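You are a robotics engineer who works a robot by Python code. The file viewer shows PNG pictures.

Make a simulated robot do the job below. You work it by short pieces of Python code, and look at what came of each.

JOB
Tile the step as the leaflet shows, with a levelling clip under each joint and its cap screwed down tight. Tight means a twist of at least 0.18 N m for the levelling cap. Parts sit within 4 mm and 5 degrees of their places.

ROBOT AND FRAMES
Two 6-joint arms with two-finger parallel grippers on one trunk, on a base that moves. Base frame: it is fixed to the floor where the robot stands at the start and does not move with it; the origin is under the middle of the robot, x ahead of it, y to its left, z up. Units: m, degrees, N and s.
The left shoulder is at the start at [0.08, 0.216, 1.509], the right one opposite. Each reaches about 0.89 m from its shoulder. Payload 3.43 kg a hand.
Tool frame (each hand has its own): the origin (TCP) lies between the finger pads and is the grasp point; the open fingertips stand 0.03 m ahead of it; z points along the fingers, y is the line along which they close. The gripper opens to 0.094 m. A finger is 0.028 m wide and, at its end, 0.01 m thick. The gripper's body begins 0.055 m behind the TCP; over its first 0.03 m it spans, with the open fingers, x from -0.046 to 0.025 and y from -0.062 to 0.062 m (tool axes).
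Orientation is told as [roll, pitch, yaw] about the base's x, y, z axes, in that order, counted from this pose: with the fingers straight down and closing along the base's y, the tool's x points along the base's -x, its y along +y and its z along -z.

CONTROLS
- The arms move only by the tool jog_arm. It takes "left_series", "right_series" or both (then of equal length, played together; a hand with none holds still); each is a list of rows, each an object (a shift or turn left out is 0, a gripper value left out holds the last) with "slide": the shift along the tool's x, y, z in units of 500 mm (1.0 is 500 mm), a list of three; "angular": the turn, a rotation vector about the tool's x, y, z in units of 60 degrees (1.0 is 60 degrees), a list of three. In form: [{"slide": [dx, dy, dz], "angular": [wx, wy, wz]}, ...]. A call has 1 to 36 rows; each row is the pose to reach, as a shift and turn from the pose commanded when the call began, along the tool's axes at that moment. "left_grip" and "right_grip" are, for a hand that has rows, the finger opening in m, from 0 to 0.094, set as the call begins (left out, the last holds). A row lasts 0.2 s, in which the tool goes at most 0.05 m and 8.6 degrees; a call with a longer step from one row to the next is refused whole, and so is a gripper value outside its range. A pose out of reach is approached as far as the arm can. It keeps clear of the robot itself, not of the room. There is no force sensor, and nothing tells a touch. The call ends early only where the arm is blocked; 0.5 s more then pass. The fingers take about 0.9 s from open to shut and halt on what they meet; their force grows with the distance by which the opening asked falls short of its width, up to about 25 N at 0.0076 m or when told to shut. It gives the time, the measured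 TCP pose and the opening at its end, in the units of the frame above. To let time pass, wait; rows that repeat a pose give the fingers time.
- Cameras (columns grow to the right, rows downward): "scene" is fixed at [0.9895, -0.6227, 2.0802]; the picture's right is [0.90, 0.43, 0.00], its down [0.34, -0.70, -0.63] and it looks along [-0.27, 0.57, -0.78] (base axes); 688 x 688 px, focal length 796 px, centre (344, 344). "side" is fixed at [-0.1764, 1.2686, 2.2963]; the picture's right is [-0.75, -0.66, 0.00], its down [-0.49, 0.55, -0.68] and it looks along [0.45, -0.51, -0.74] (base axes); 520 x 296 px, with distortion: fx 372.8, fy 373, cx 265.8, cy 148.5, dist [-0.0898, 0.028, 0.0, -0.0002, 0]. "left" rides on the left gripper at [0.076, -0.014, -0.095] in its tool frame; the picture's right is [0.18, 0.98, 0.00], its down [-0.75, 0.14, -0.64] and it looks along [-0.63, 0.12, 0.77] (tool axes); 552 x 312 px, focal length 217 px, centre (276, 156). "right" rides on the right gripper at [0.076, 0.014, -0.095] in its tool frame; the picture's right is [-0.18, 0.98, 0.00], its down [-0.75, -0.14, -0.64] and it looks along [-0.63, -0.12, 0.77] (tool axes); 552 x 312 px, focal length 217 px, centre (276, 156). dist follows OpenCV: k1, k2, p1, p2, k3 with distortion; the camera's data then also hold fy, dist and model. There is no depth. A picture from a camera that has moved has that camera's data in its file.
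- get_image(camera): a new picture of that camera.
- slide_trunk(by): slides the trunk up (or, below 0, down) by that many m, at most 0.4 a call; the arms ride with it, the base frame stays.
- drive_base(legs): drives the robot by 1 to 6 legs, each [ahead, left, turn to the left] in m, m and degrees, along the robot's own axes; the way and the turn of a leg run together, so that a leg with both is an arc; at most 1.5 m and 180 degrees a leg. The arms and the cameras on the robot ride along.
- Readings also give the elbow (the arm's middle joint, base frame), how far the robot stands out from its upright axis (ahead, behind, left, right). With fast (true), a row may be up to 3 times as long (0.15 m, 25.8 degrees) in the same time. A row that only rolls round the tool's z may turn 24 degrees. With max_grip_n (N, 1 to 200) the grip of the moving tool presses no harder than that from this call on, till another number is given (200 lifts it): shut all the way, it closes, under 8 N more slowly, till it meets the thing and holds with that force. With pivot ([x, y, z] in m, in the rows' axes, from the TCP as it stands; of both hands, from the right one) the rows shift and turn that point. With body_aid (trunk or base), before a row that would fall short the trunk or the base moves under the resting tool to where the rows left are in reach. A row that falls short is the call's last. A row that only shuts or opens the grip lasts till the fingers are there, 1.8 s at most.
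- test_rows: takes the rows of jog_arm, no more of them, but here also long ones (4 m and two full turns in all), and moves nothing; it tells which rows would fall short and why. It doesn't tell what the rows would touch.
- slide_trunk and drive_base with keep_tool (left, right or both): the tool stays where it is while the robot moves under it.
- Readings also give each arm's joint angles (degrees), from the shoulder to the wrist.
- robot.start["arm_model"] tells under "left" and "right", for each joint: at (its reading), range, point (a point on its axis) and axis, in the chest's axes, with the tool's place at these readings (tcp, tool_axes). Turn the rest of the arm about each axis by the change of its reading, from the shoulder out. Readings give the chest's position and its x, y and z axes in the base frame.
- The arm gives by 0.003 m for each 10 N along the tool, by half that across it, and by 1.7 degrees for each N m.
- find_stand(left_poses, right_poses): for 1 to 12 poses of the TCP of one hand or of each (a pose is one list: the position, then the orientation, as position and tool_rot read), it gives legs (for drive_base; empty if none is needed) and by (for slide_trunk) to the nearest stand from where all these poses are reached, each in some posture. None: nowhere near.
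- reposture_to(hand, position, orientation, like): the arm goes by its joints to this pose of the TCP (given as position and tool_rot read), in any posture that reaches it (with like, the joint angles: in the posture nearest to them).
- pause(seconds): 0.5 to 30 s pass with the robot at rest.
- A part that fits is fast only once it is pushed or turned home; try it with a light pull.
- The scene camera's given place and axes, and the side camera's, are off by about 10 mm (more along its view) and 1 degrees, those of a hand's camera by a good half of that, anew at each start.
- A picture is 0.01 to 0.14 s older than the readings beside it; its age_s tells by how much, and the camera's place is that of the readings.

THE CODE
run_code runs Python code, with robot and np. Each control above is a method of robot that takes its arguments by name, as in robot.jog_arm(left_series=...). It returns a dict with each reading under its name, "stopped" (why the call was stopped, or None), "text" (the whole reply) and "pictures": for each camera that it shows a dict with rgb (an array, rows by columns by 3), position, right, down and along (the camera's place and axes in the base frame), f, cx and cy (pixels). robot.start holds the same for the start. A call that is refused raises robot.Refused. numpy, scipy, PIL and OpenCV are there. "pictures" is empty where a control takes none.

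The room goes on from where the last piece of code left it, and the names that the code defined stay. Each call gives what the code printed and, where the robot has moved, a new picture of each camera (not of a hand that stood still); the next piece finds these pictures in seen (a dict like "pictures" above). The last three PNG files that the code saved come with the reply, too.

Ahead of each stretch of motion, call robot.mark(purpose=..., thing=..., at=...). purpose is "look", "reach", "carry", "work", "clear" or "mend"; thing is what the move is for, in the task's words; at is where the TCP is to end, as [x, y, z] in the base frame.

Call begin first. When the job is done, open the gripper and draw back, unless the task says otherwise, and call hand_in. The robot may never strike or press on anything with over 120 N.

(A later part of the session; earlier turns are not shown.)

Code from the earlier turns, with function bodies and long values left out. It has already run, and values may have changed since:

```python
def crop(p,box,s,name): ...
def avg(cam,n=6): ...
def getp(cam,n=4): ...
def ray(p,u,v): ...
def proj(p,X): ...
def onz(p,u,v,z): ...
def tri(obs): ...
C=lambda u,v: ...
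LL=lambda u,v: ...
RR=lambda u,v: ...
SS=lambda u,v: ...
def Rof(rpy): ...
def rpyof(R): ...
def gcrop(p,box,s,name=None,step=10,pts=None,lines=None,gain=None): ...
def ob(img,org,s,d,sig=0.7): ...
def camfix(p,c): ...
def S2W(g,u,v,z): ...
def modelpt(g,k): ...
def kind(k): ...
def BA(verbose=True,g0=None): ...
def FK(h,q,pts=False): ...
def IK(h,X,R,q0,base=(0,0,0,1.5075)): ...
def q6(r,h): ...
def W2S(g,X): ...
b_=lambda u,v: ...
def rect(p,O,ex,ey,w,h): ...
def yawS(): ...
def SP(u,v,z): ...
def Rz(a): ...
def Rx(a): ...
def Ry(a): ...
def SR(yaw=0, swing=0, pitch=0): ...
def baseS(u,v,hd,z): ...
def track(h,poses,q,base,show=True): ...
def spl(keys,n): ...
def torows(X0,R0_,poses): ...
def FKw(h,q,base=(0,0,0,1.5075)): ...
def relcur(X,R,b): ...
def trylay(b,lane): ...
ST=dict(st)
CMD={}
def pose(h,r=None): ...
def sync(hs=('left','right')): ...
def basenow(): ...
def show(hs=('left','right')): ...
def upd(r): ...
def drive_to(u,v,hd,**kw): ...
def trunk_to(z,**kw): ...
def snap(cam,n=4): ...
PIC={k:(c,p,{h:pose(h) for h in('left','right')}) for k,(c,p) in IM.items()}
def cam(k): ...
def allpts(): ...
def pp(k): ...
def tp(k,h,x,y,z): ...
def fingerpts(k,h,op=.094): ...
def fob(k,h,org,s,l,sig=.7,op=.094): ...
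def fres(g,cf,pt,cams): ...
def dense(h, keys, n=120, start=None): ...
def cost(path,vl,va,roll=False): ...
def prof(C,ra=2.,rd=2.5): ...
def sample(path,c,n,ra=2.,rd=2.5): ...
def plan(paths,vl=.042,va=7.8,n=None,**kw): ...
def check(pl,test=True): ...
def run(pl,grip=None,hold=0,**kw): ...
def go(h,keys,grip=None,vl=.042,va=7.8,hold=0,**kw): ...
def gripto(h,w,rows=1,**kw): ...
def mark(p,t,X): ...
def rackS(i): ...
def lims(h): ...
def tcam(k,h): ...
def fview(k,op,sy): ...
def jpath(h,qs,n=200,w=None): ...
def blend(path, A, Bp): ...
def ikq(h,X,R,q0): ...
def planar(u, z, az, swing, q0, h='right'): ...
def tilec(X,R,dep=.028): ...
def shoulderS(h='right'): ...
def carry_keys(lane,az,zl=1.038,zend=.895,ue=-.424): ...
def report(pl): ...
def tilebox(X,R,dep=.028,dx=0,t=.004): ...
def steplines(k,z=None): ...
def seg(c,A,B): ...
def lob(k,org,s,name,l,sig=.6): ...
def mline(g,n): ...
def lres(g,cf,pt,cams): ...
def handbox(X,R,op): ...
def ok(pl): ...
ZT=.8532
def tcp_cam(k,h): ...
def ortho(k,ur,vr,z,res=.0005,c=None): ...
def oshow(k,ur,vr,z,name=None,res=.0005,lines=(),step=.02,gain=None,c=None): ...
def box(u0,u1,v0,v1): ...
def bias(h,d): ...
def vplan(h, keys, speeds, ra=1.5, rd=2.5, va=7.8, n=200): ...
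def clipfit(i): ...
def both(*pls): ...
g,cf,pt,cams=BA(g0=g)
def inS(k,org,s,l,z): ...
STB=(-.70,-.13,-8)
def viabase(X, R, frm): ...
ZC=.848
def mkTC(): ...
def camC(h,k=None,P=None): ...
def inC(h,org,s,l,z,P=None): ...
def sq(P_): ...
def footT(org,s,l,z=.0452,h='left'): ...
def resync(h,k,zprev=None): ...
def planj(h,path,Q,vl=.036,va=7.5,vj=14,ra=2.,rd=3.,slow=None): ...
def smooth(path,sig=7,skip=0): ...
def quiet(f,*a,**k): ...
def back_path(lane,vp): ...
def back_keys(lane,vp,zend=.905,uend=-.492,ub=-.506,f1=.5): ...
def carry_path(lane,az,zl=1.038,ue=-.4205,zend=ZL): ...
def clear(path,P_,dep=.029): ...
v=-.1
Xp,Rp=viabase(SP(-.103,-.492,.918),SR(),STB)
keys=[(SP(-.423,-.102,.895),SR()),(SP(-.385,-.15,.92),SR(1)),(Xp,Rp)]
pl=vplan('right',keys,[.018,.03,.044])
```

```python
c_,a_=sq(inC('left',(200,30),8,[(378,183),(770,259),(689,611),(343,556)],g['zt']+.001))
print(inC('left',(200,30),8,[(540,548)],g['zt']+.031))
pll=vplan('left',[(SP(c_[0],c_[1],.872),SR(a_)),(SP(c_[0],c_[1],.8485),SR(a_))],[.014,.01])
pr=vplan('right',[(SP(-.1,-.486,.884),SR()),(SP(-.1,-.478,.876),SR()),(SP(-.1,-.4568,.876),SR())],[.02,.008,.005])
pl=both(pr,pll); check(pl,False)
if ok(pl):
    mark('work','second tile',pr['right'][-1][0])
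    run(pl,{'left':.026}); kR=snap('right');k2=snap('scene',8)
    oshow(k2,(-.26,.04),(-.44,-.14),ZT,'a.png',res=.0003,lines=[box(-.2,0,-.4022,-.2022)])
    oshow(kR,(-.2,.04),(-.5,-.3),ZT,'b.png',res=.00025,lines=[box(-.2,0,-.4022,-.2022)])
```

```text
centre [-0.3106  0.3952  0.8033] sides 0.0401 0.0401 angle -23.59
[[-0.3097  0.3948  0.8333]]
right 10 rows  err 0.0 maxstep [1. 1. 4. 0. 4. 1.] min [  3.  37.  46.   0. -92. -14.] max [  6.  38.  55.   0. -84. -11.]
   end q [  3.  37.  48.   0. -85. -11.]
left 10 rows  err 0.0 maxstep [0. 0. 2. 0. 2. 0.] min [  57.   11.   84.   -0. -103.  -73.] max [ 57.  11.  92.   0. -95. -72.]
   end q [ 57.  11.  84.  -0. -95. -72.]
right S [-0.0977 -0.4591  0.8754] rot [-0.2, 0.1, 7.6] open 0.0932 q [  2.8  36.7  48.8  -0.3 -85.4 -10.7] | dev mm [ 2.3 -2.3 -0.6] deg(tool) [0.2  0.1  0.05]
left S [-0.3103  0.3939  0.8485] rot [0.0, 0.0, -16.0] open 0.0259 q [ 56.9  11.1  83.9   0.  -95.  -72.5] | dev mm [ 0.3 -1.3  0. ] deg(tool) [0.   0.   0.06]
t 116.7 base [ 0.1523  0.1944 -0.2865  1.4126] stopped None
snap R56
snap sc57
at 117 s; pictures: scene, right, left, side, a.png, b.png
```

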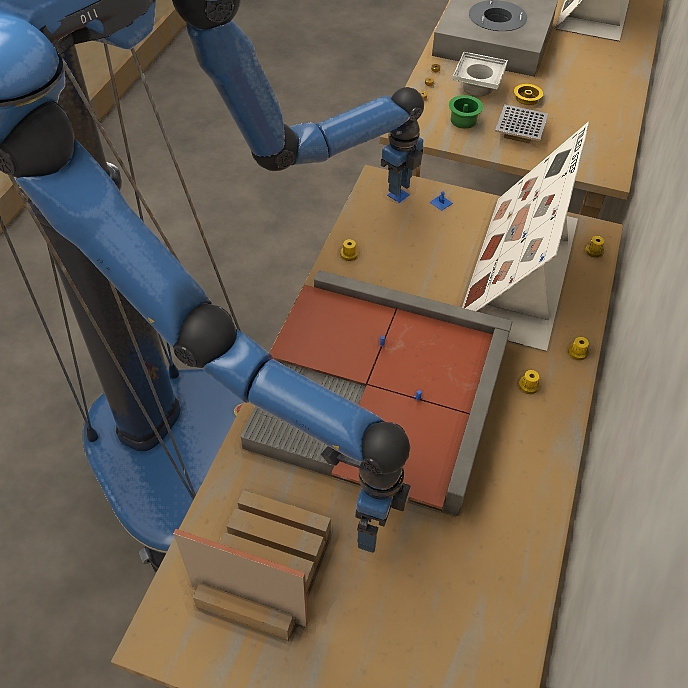

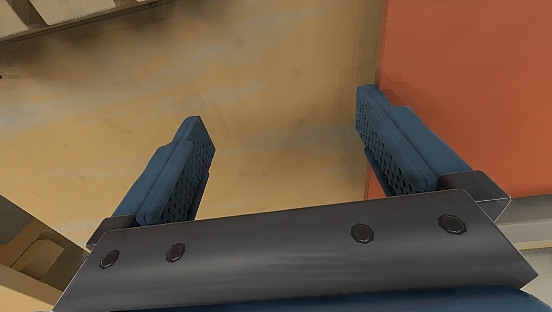

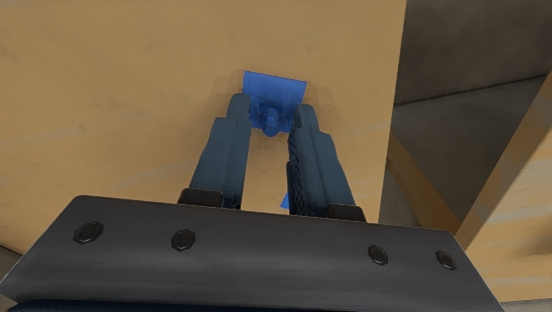

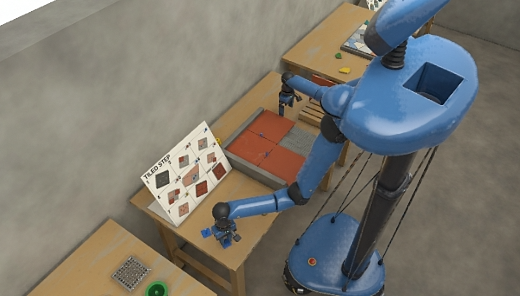

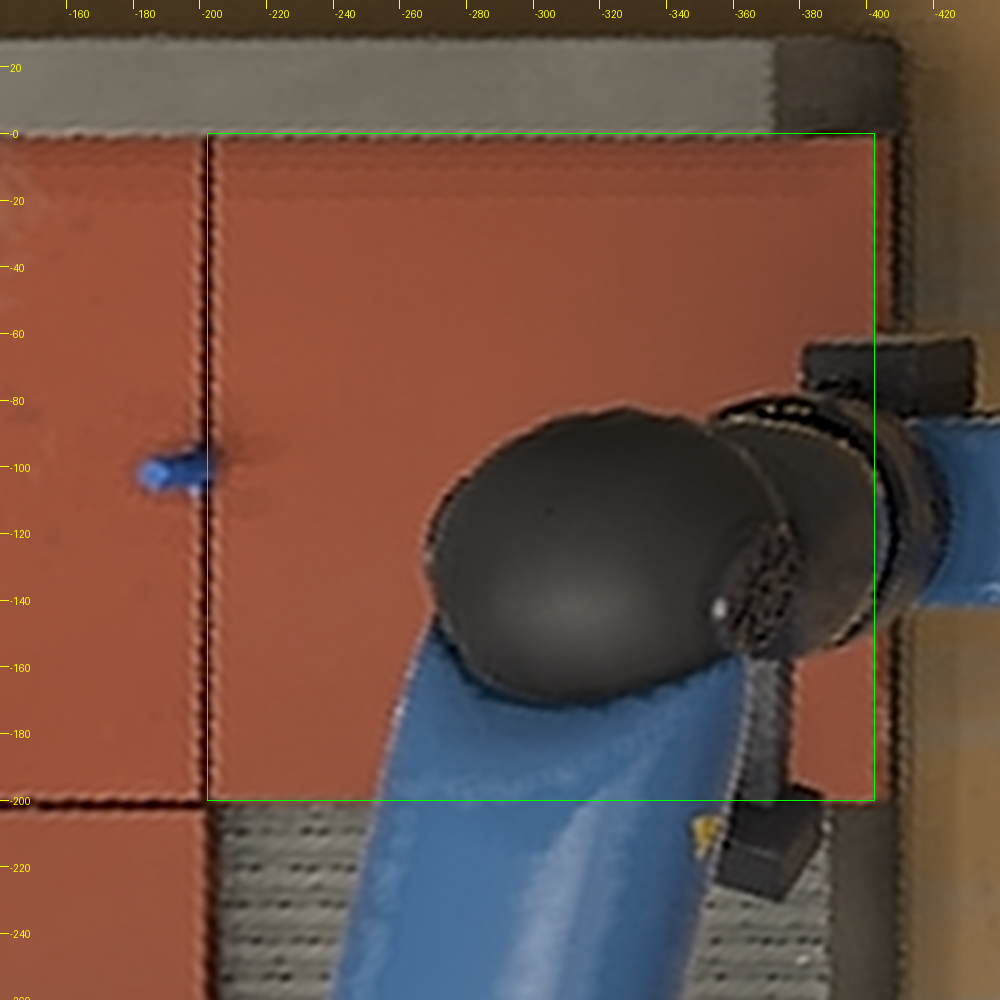

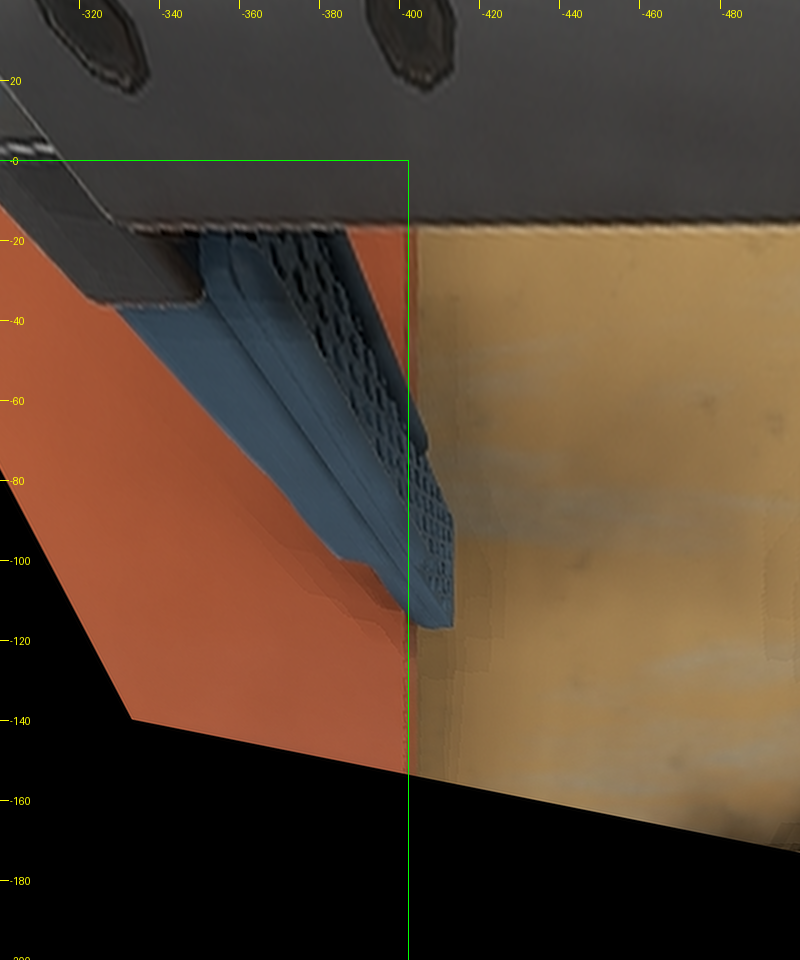

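```python
mark('reach','third levelling clip',CMD['left'][0])
gripto('left',0,max_grip_n=15); kL=snap('left'); print(tcp_cam(kL,'left'))
gcrop(PIC[kL][1],(225,50,330,140),9,'a.png',gain=.6,step=5)
```

```text
left S [-0.3101  0.3933  0.849 ] rot [0.1, 0.1, -16.0] open 0.0079 q [ 56.8  11.   84.1  -0.1 -95.  -72.4] | dev mm [ 0.5 -1.8  0.5] deg(tool) [-0.1   0.1   0.06]
t 118.1 base [ 0.1521  0.1943 -0.2865  1.4126] stopped None
snap L58
[-0.3094  0.3933  0.8487]
at 118 s; pictures: scene, left, side, a.png
```

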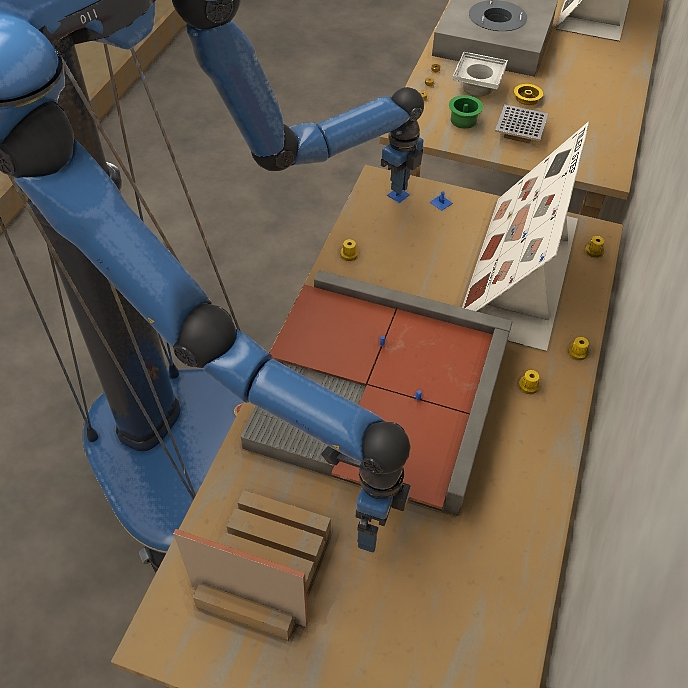

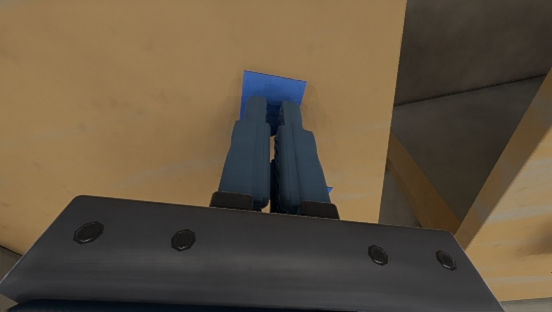

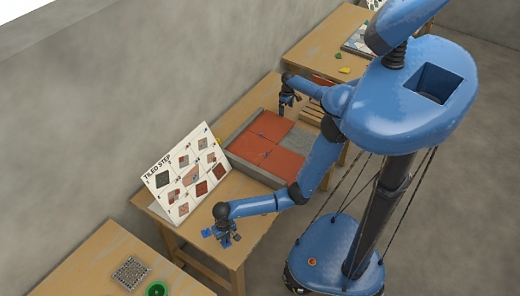

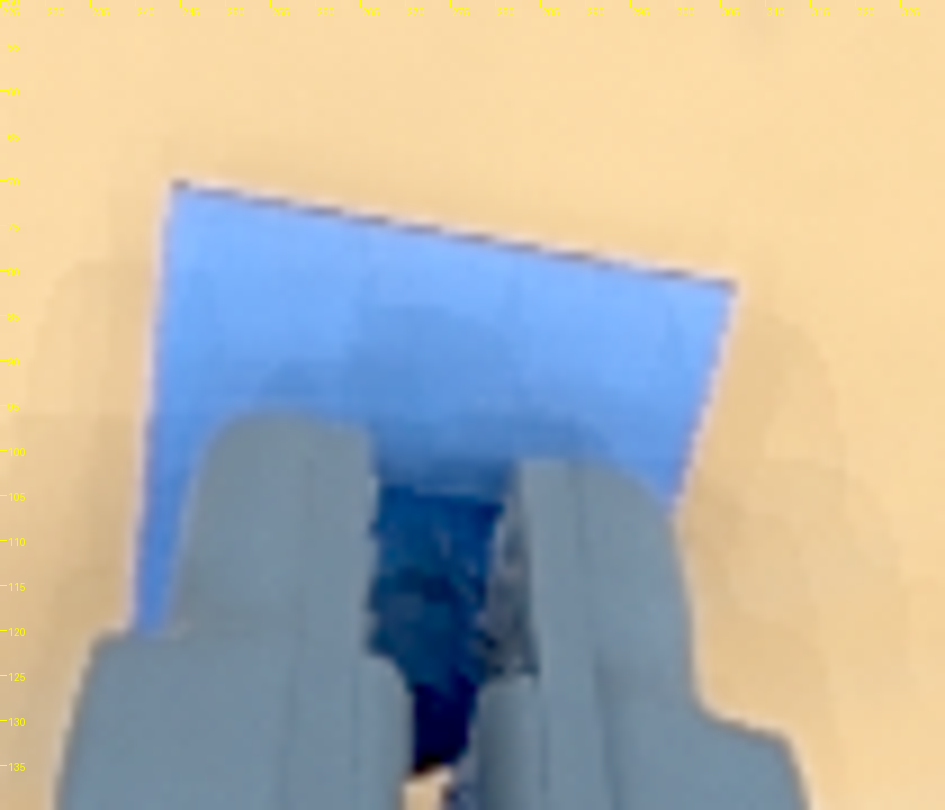

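```python
bias('left',(.7,-1.6,.2)); bias('right',(1.3,-.5,0))
F=footT((225,50),9,[(173,181),(738,285)]); du=F[:,0].mean()-.0199
STC=(-.84,-.13,-3)
c4=rackS(4)
Xp,Rp=viabase(SP(c4[0],c4[1],1.06),SR(0,0,2),STC);print(W2S(g,Xp))
pr=vplan('right',[(SP(-.1,-.472,.895),SR()),(SP(-.1,-.52,1.0),SR(-1,0,5)),(SP(-.115,-.61,1.06),SR(-3,0,6)),(Xp,Rp)],[.02,.04,.04,.04])
keys=[(SP(-.309,.39,.875),SR(-23.6)),(SP(-.295,.29,.932),SR(-20)),(SP(-.27,.03,.938),SR(-11)),(SP(-.245,-.20,.934),SR(-3)),(SP(-.2275+du,-.295,.915),SR()),(SP(-.2265+du,-.3043,.900),SR())]
pll=vplan('left',keys,[.025,.044,.046,.046,.035,.015])
pl=both(pr,pll); check(pl,False)
if ok(pl):
    mark('carry','third levelling clip',SP(-.2,-.304,.89))
    run(pl,{'right':.03}); kL=snap('left'); print(tcp_cam(kL,'left'))
    gcrop(PIC[kL][1],(180,30,370,170),6,'a.png',gain=.8,lines=steplines(kL))
    oshow(kL,(-.28,-.18),(-.355,-.255),.845,'b.png',res=.00011,step=.01,gain=.8,c=camC('left',kL))
```

```text
foot in tool [[0.0216, -0.0192, 0.0452], [0.0215, 0.0203, 0.0452]] len 0.0395 ang 0.21 mid [0.0216 0.0005 0.0452]
[-0.1568 -0.7018  1.06  ]
right 21 rows  err 0.0 maxstep [3. 2. 7. 1. 5. 3.] min [   3.   35.   50.    0. -109.  -30.] max [ 28.  46.  75.   2. -86. -11.]
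   end q [  28.   46.   65.    1. -109.  -30.]
left 21 rows  err 0.0 maxstep [ 8.  4.  8.  0.  6. 10.] min [ -38.   -5.   67.   -0. -114.  -73.] max [ 57.  28. 118.   0. -96.  46.]
   end q [-38.  28.  67.   0. -96.  46.]
right S [-0.1578 -0.7023  1.059 ] rot [0.0, -1.9, 2.8] open 0.0304 q [  27.7   45.9   65.     1.1 -109.3  -30.3] | dev mm [-1.  -0.5 -1. ] deg(tool) [-0.    0.1  -0.09]
left S [-0.2234 -0.3033  0.8986] rot [0.1, 0.2, 7.8] open 0.0078 q [-38.   28.6  66.8   0.  -95.6  46. ] | dev mm [ 1.4  1.  -1.4] deg(tool) [-0.1   0.2  -0.15]
t 123.4 base [ 0.1522  0.1948 -0.2807  1.4126] stopped None
snap L59
[-0.2239 -0.3029  0.8987]
at 123 s; pictures: scene, right, left, side, a.png, b.png
```

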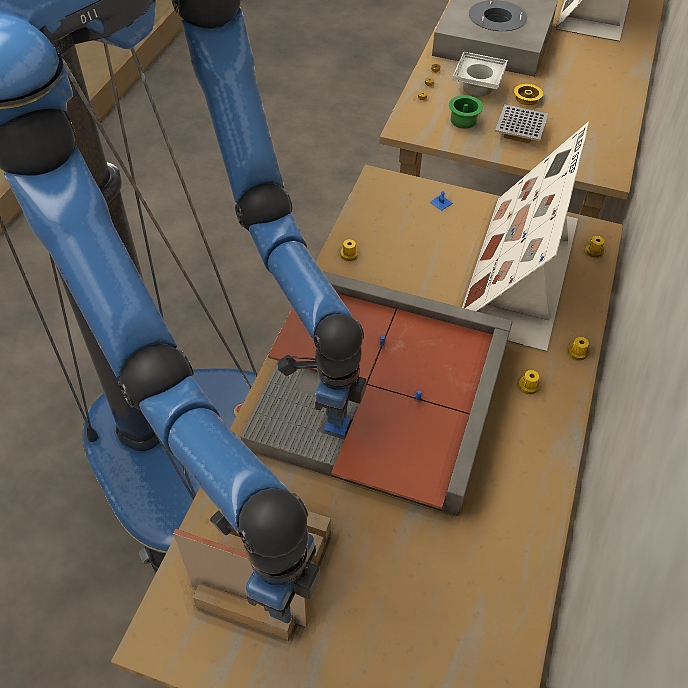

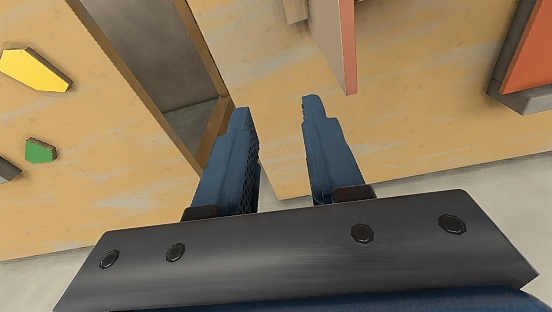

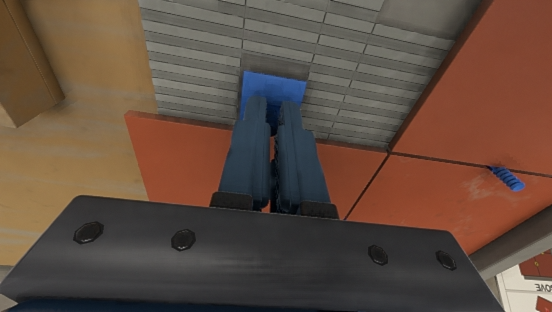

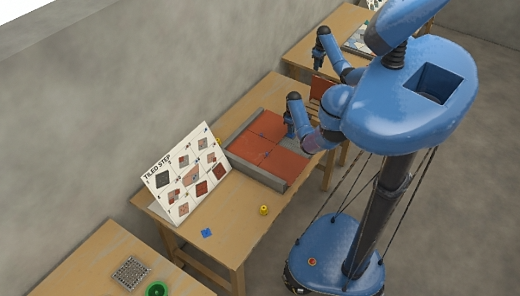

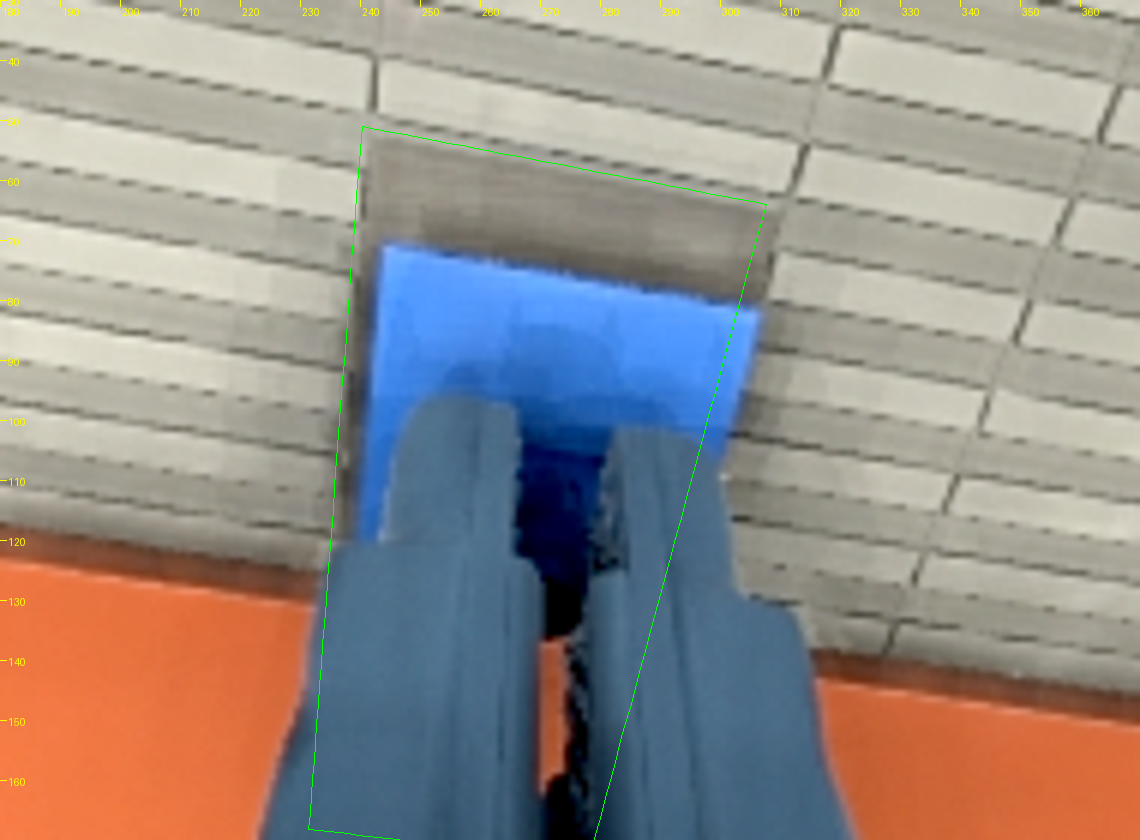

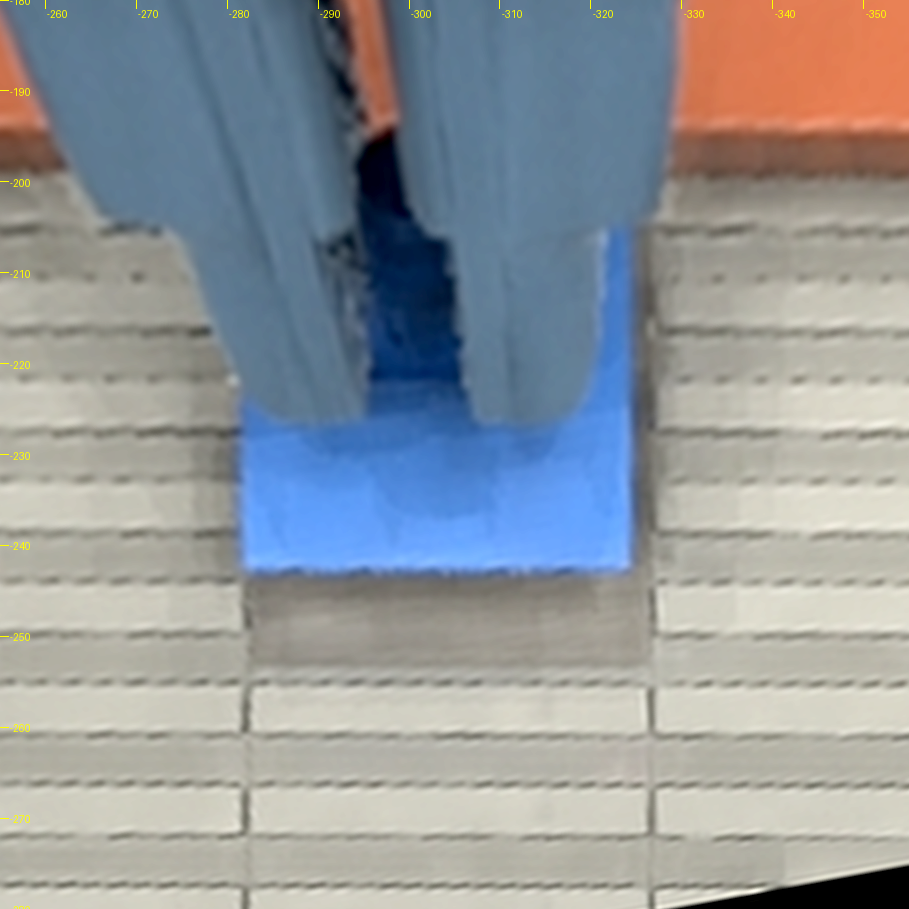

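```python
ZS=.8897; v=-.3049
pl=vplan('left',[(SP(-.2248,v,ZS+.002),SR(.1)),(SP(-.2238,v,ZS),SR(.1)),(SP(-.215,v,ZS),SR(.1)),(SP(-.1978,v,ZS),SR(.1))],[.006,.003,.005,.006])
run(pl); kL=snap('left')
gcrop(PIC[kL][1],(200,10,350,150),7,'a.png',gain=.8)
print(tcp_cam(kL,'left'))
```

```text
left S [-0.2001 -0.3048  0.892 ] rot [0.1, 0.3, 7.7] open 0.0078 q [-36.1  32.7  58.5   0.2 -91.5  44.1] | dev mm [-2.3  0.1  2.3] deg(tool) [-0.1   0.3   0.05]
t 125.5 base [ 0.1484  0.1957 -0.2922  1.4112] stopped None
snap L60
[-0.2004 -0.3052  0.8918]
at 125 s; pictures: scene, left, side, a.png
```

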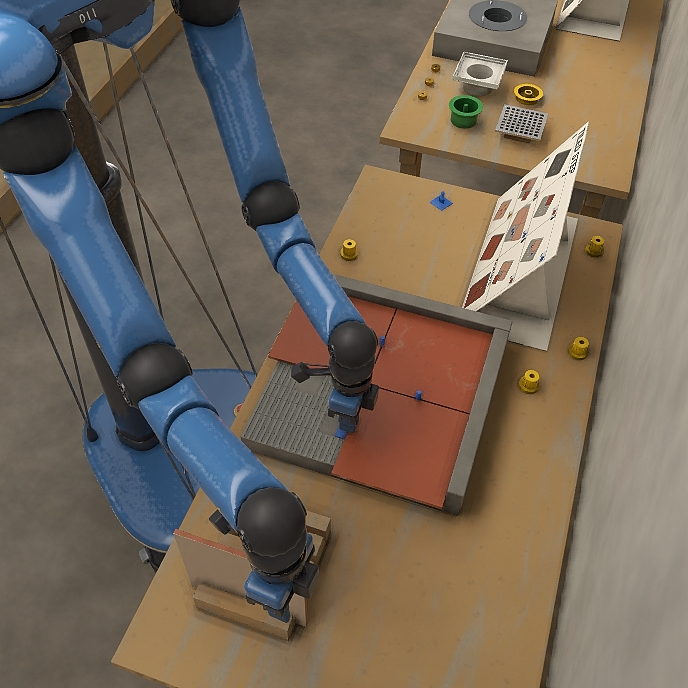

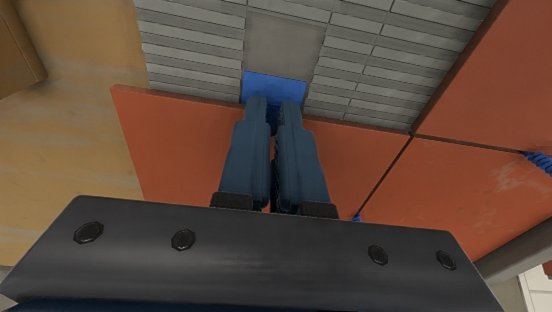

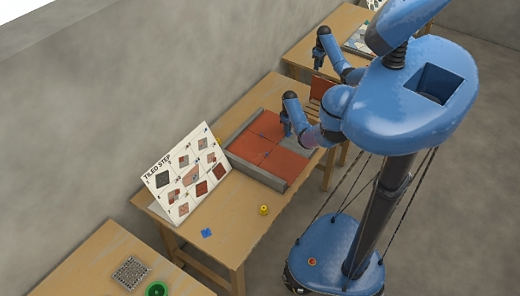

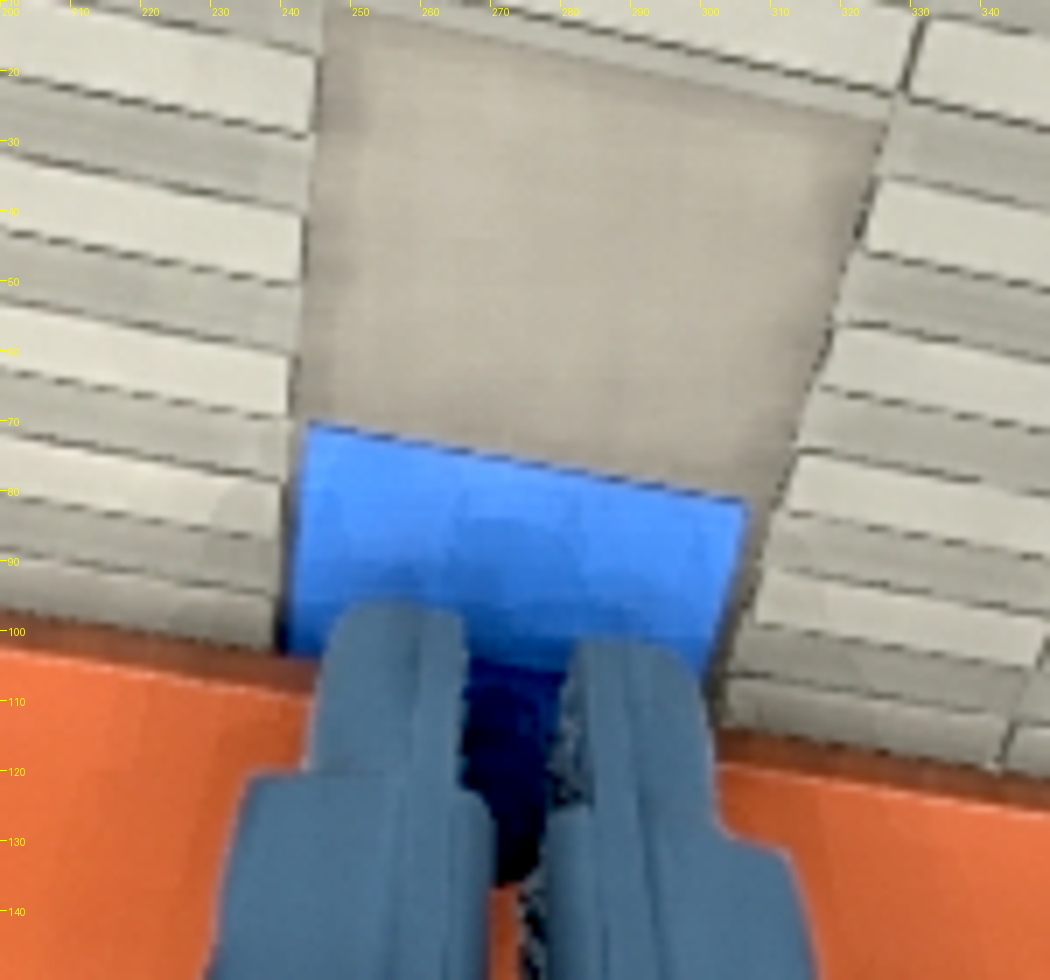

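```python
mark('clear','third levelling clip',SP(-.2,-.3,.93))
gripto('left',.03)
C2=(-.2056,.4028,-28.6)
keys=[(SP(-.199,-.3049,.912),SR()),(SP(-.215,-.23,.934),SR(-3)),(SP(-.225,.08,.936),SR(-16)),(SP(-.208,.37,.908),SR(-28)),(SP(C2[0],C2[1],.885),SR(C2[2]))]
pl=vplan('left',keys,[.02,.04,.046,.046,.022]); check(pl,False)
if ok(pl):
    mark('reach','fourth levelling clip',SP(C2[0],C2[1],ZC))
    run(pl,{'left':.044}); kL=snap('left');kS=snap('scene',8); print(tcp_cam(kL,'left'))
    gcrop(PIC[kL][1],(200,30,350,140),8,'a.png',gain=.8)
    gcrop(PIC[kS][1],(290,370,400,470),9,'b.png',gain=.8)
```

```text
left S [-0.1955 -0.3033  0.8899] rot [0.1, 0.3, 7.8] open 0.0303 q [-35.9  32.8  57.9   0.2 -91.   43.9] | dev mm [2.3 1.6 0.2] deg(tool) [-0.1   0.3  -0.05]
t 126.4 base [ 0.1522  0.1953 -0.2693  1.4122] stopped None
left 21 rows  err 0.0 maxstep [ 7.  5. 11.  0.  6.  9.] min [ -36.    3.   60.   -0. -113.  -69.] max [ 49.  32. 110.   0. -92.  44.]
   end q [ 49.  25.  70.  -0. -95. -69.]
left S [-0.2056  0.4029  0.8858] rot [0.0, 0.2, -20.9] open 0.0441 q [ 48.5  25.1  70.1  -0.2 -95.3 -69. ] | dev mm [-0.   0.1  0.8] deg(tool) [ 0.    0.2  -0.05]
t 131.1 base [ 0.1521  0.1955 -0.2807  1.4122] stopped None
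snap L61
snap sc62
[-0.2055  0.4033  0.8859]
at 131 s; pictures: scene, left, side, a.png, b.png
```

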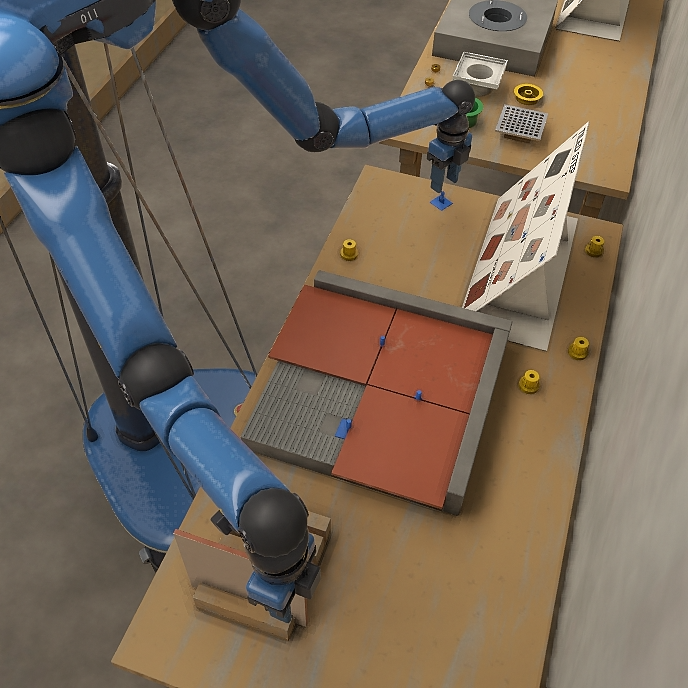

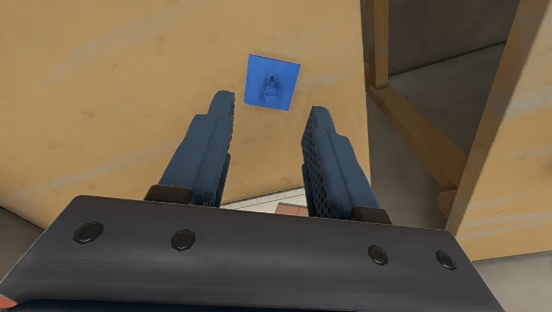

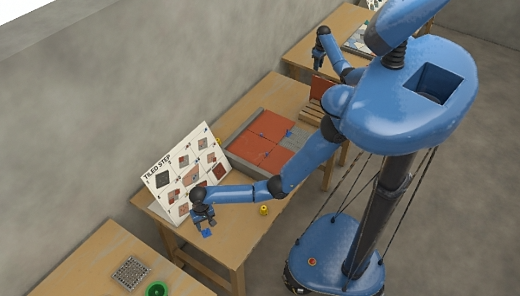

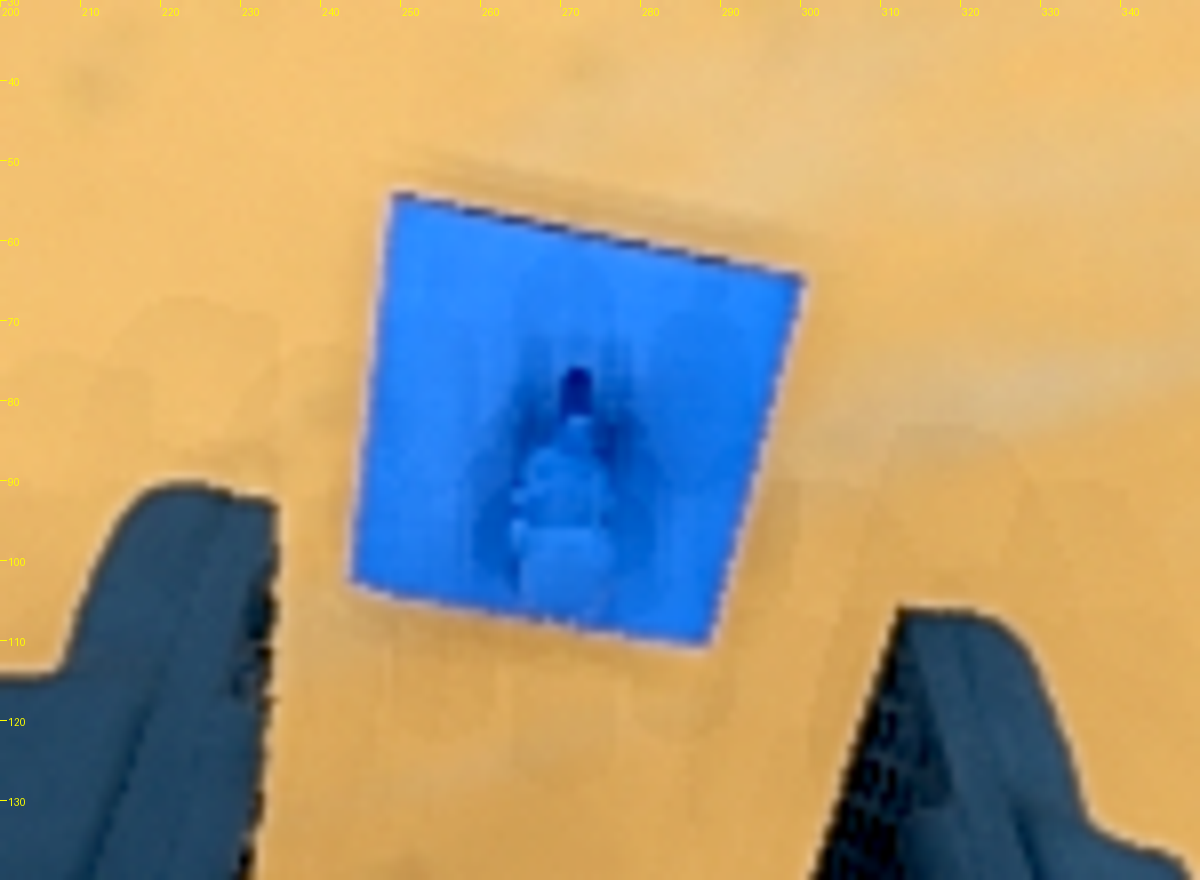

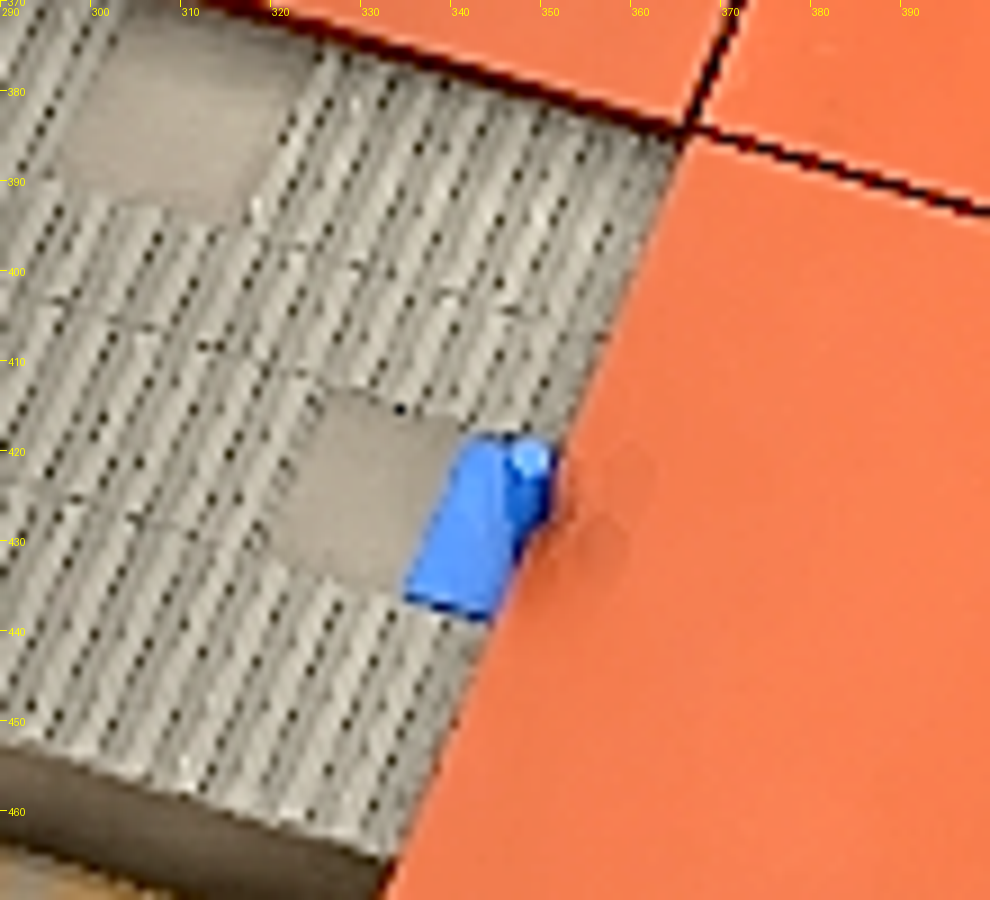

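```python
bias('left',(.6,.6,.2))
c_,a_=sq(inC('left',(200,30),8,[(392,190),(807,277),(710,648),(348,585)],g['zt']+.001))
run(vplan('left',[(SP(c_[0],c_[1],.868),SR(a_)),(SP(c_[0],c_[1],.8485),SR(a_))],[.012,.01]),{'left':.026})
gripto('left',0); kL=snap('left'); print(tcp_cam(kL,'left'))
gcrop(PIC[kL][1],(225,50,330,140),9,'c.png',gain=.6,step=5)
if .007<ST['left_opening']<.0095:
    keys=[(SP(c_[0]-.001,c_[1]-.004,.875),SR(a_)),(SP(-.22,.30,.932),SR(-24)),(SP(-.265,.04,.938),SR(-12)),(SP(-.295,-.14,.934),SR(-3)),(SP(-.3035,-.218,.915),SR()),(SP(-.304,-.2268,.900),SR())]
    pl=vplan('left',keys,[.025,.044,.046,.046,.035,.015]); check(pl,False)
    if ok(pl):
        mark('carry','fourth levelling clip',SP(-.304,-.2015,.89))
        run(pl); kL=snap('left'); print(tcp_cam(kL,'left'))
        gcrop(PIC[kL][1],(180,30,370,170),6,'a.png',gain=.8,lines=steplines(kL))
        oshow(kL,(-.355,-.255),(-.28,-.18),.845,'b.png',res=.00011,step=.01,gain=.8,c=camC('left',kL))
```

```text
centre [-0.2054  0.404   0.8033] sides 0.0402 0.0398 angle -29.43
left S [-0.2048  0.4042  0.8492] rot [0.2, 0.0, -21.5] open 0.0265 q [ 48.6  25.4  62.9   0.  -88.1 -69.9] | dev mm [0.6 0.2 0.7] deg(tool) [-0.2   0.   -0.27]
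t 133.3 base [ 0.1519  0.1953 -0.2807  1.4122] stopped None
left S [-0.205   0.4043  0.8483] rot [0.2, 0.0, -21.5] open 0.0082 q [ 48.6  25.6  62.5  -0.1 -87.9 -69.8] | dev mm [ 0.4  0.3 -0.2] deg(tool) [-0.2   0.   -0.27]
t 134.2 base [ 0.1521  0.1955 -0.2807  1.4122] stopped None
snap L63
[-0.2057  0.4041  0.8482]
left 19 rows  err 0.0 maxstep [ 8.  4. 11.  0.  7. 10.] min [ -39.   -3.   64.   -0. -114.  -70.] max [ 49.  25. 117.   0. -90.  47.]
   end q [ -39.   10.   95.    0. -105.   47.]
left S [-0.3039 -0.2274  0.8999] rot [0.3, 0.2, 7.8] open 0.0082 q [ -38.6    9.9   94.6   -0.1 -104.8   46.6] | dev mm [ 0.1 -0.6 -0.1] deg(tool) [-0.3   0.2  -0.15]
t 138.5 base [ 0.1519  0.1953 -0.2807  1.4122] stopped None
snap L64
[-0.304  -0.2265  0.8994]
at 138 s; pictures: scene, left, side, c.png, a.png, b.png
```

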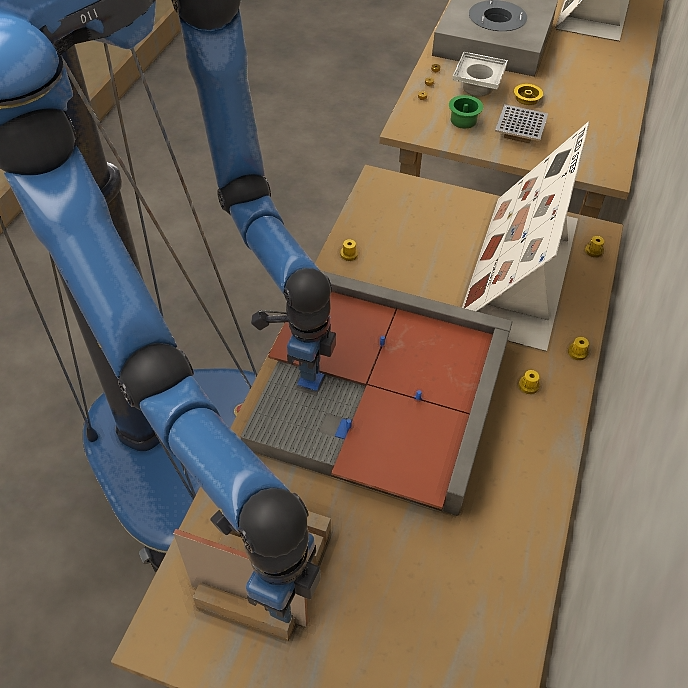

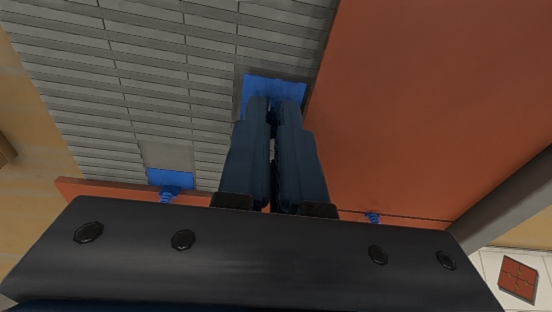

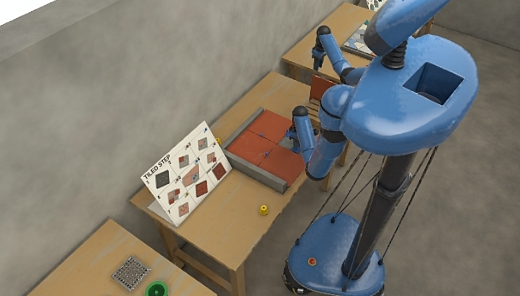

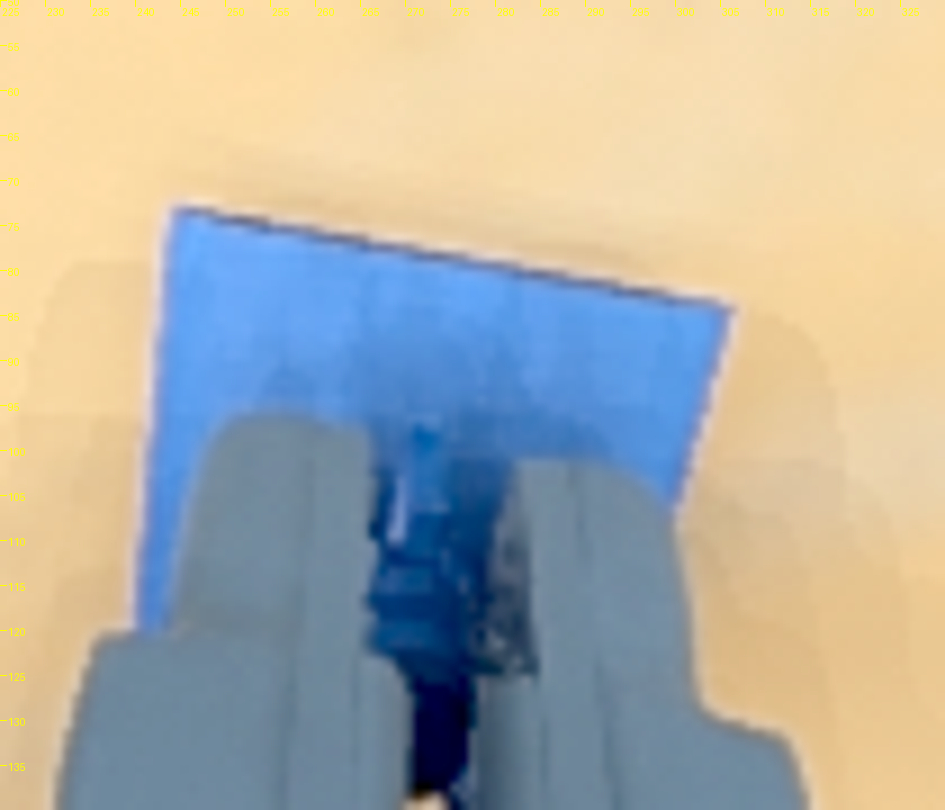

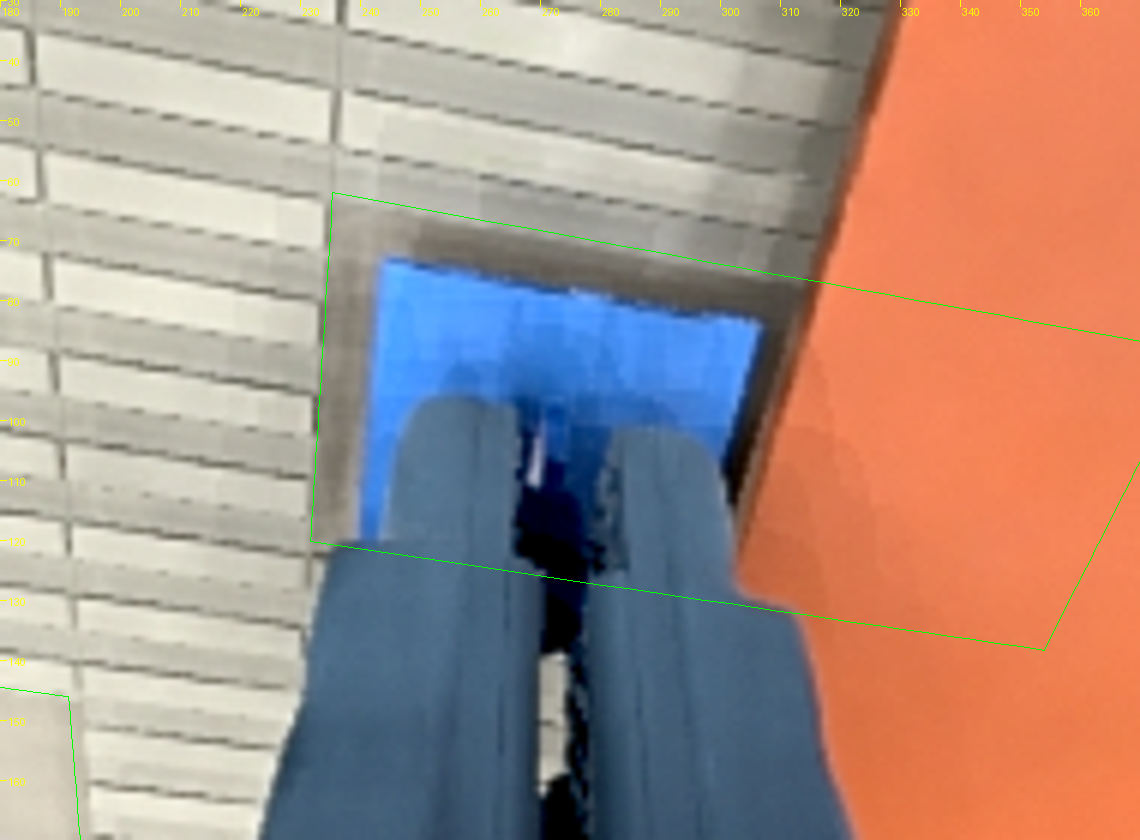

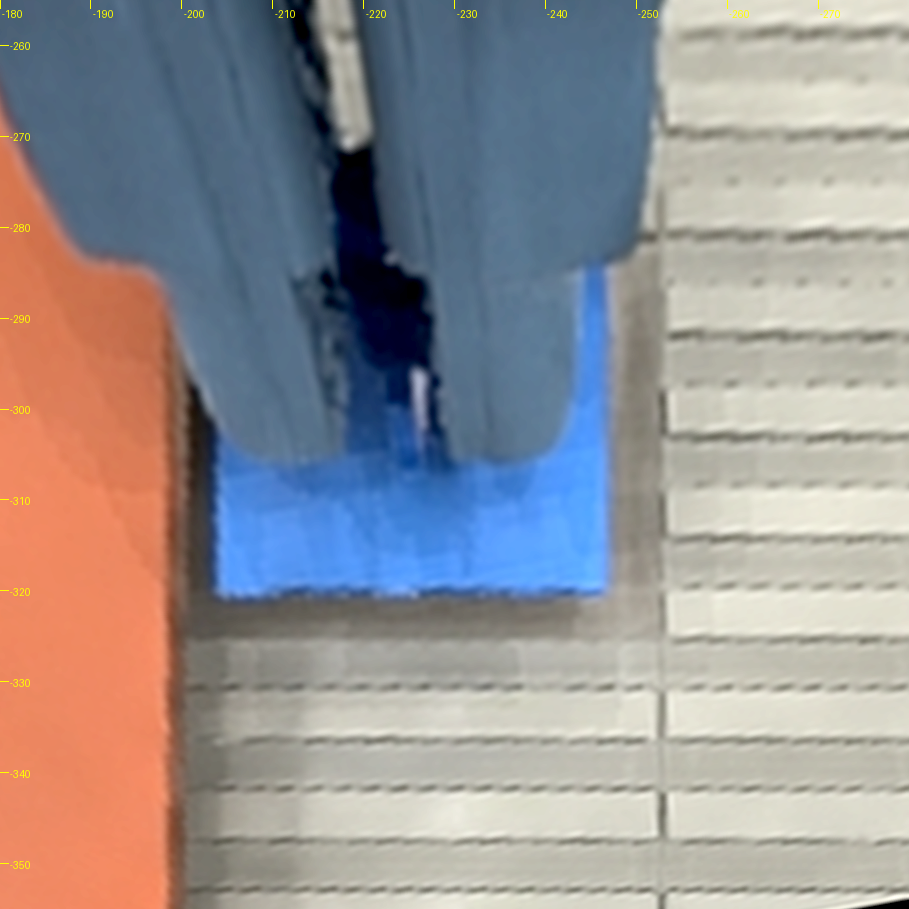

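```python
ZS=.8890; u=-.303
pl=vplan('left',[(SP(u,-.2268,ZS+.002),SR(.2)),(SP(u,-.2258,ZS),SR(.2)),(SP(u,-.217,ZS),SR(.2)),(SP(u,-.2009,ZS),SR(.2))],[.006,.003,.005,.006])
run(pl); kL=snap('left')
gcrop(PIC[kL][1],(180,30,370,170),6,'a.png',gain=.8)
print(tcp_cam(kL,'left'))
gcrop(PIC['sc62'][1],(335,230,365,265),24,'b.png',gain=.8,step=5)
gcrop(PIC['L37'][1],(0,50,80,140),10,'c.png',gain=.8,step=5)
```

```text
left S [-0.3019 -0.2026  0.8898] rot [0.0, 0.0, 7.9] open 0.0082 q [ -35.9    7.    96.6    0.1 -103.6   44. ] | dev mm [ 1.1 -1.7  0.8] deg(tool) [ 0.    0.   -0.05]
t 140.5 base [ 0.1516  0.1956 -0.2807  1.4114] stopped None
snap L65
[-0.3022 -0.2016  0.8901]
at 140 s; pictures: scene, left, side, a.png, b.png, c.png
```

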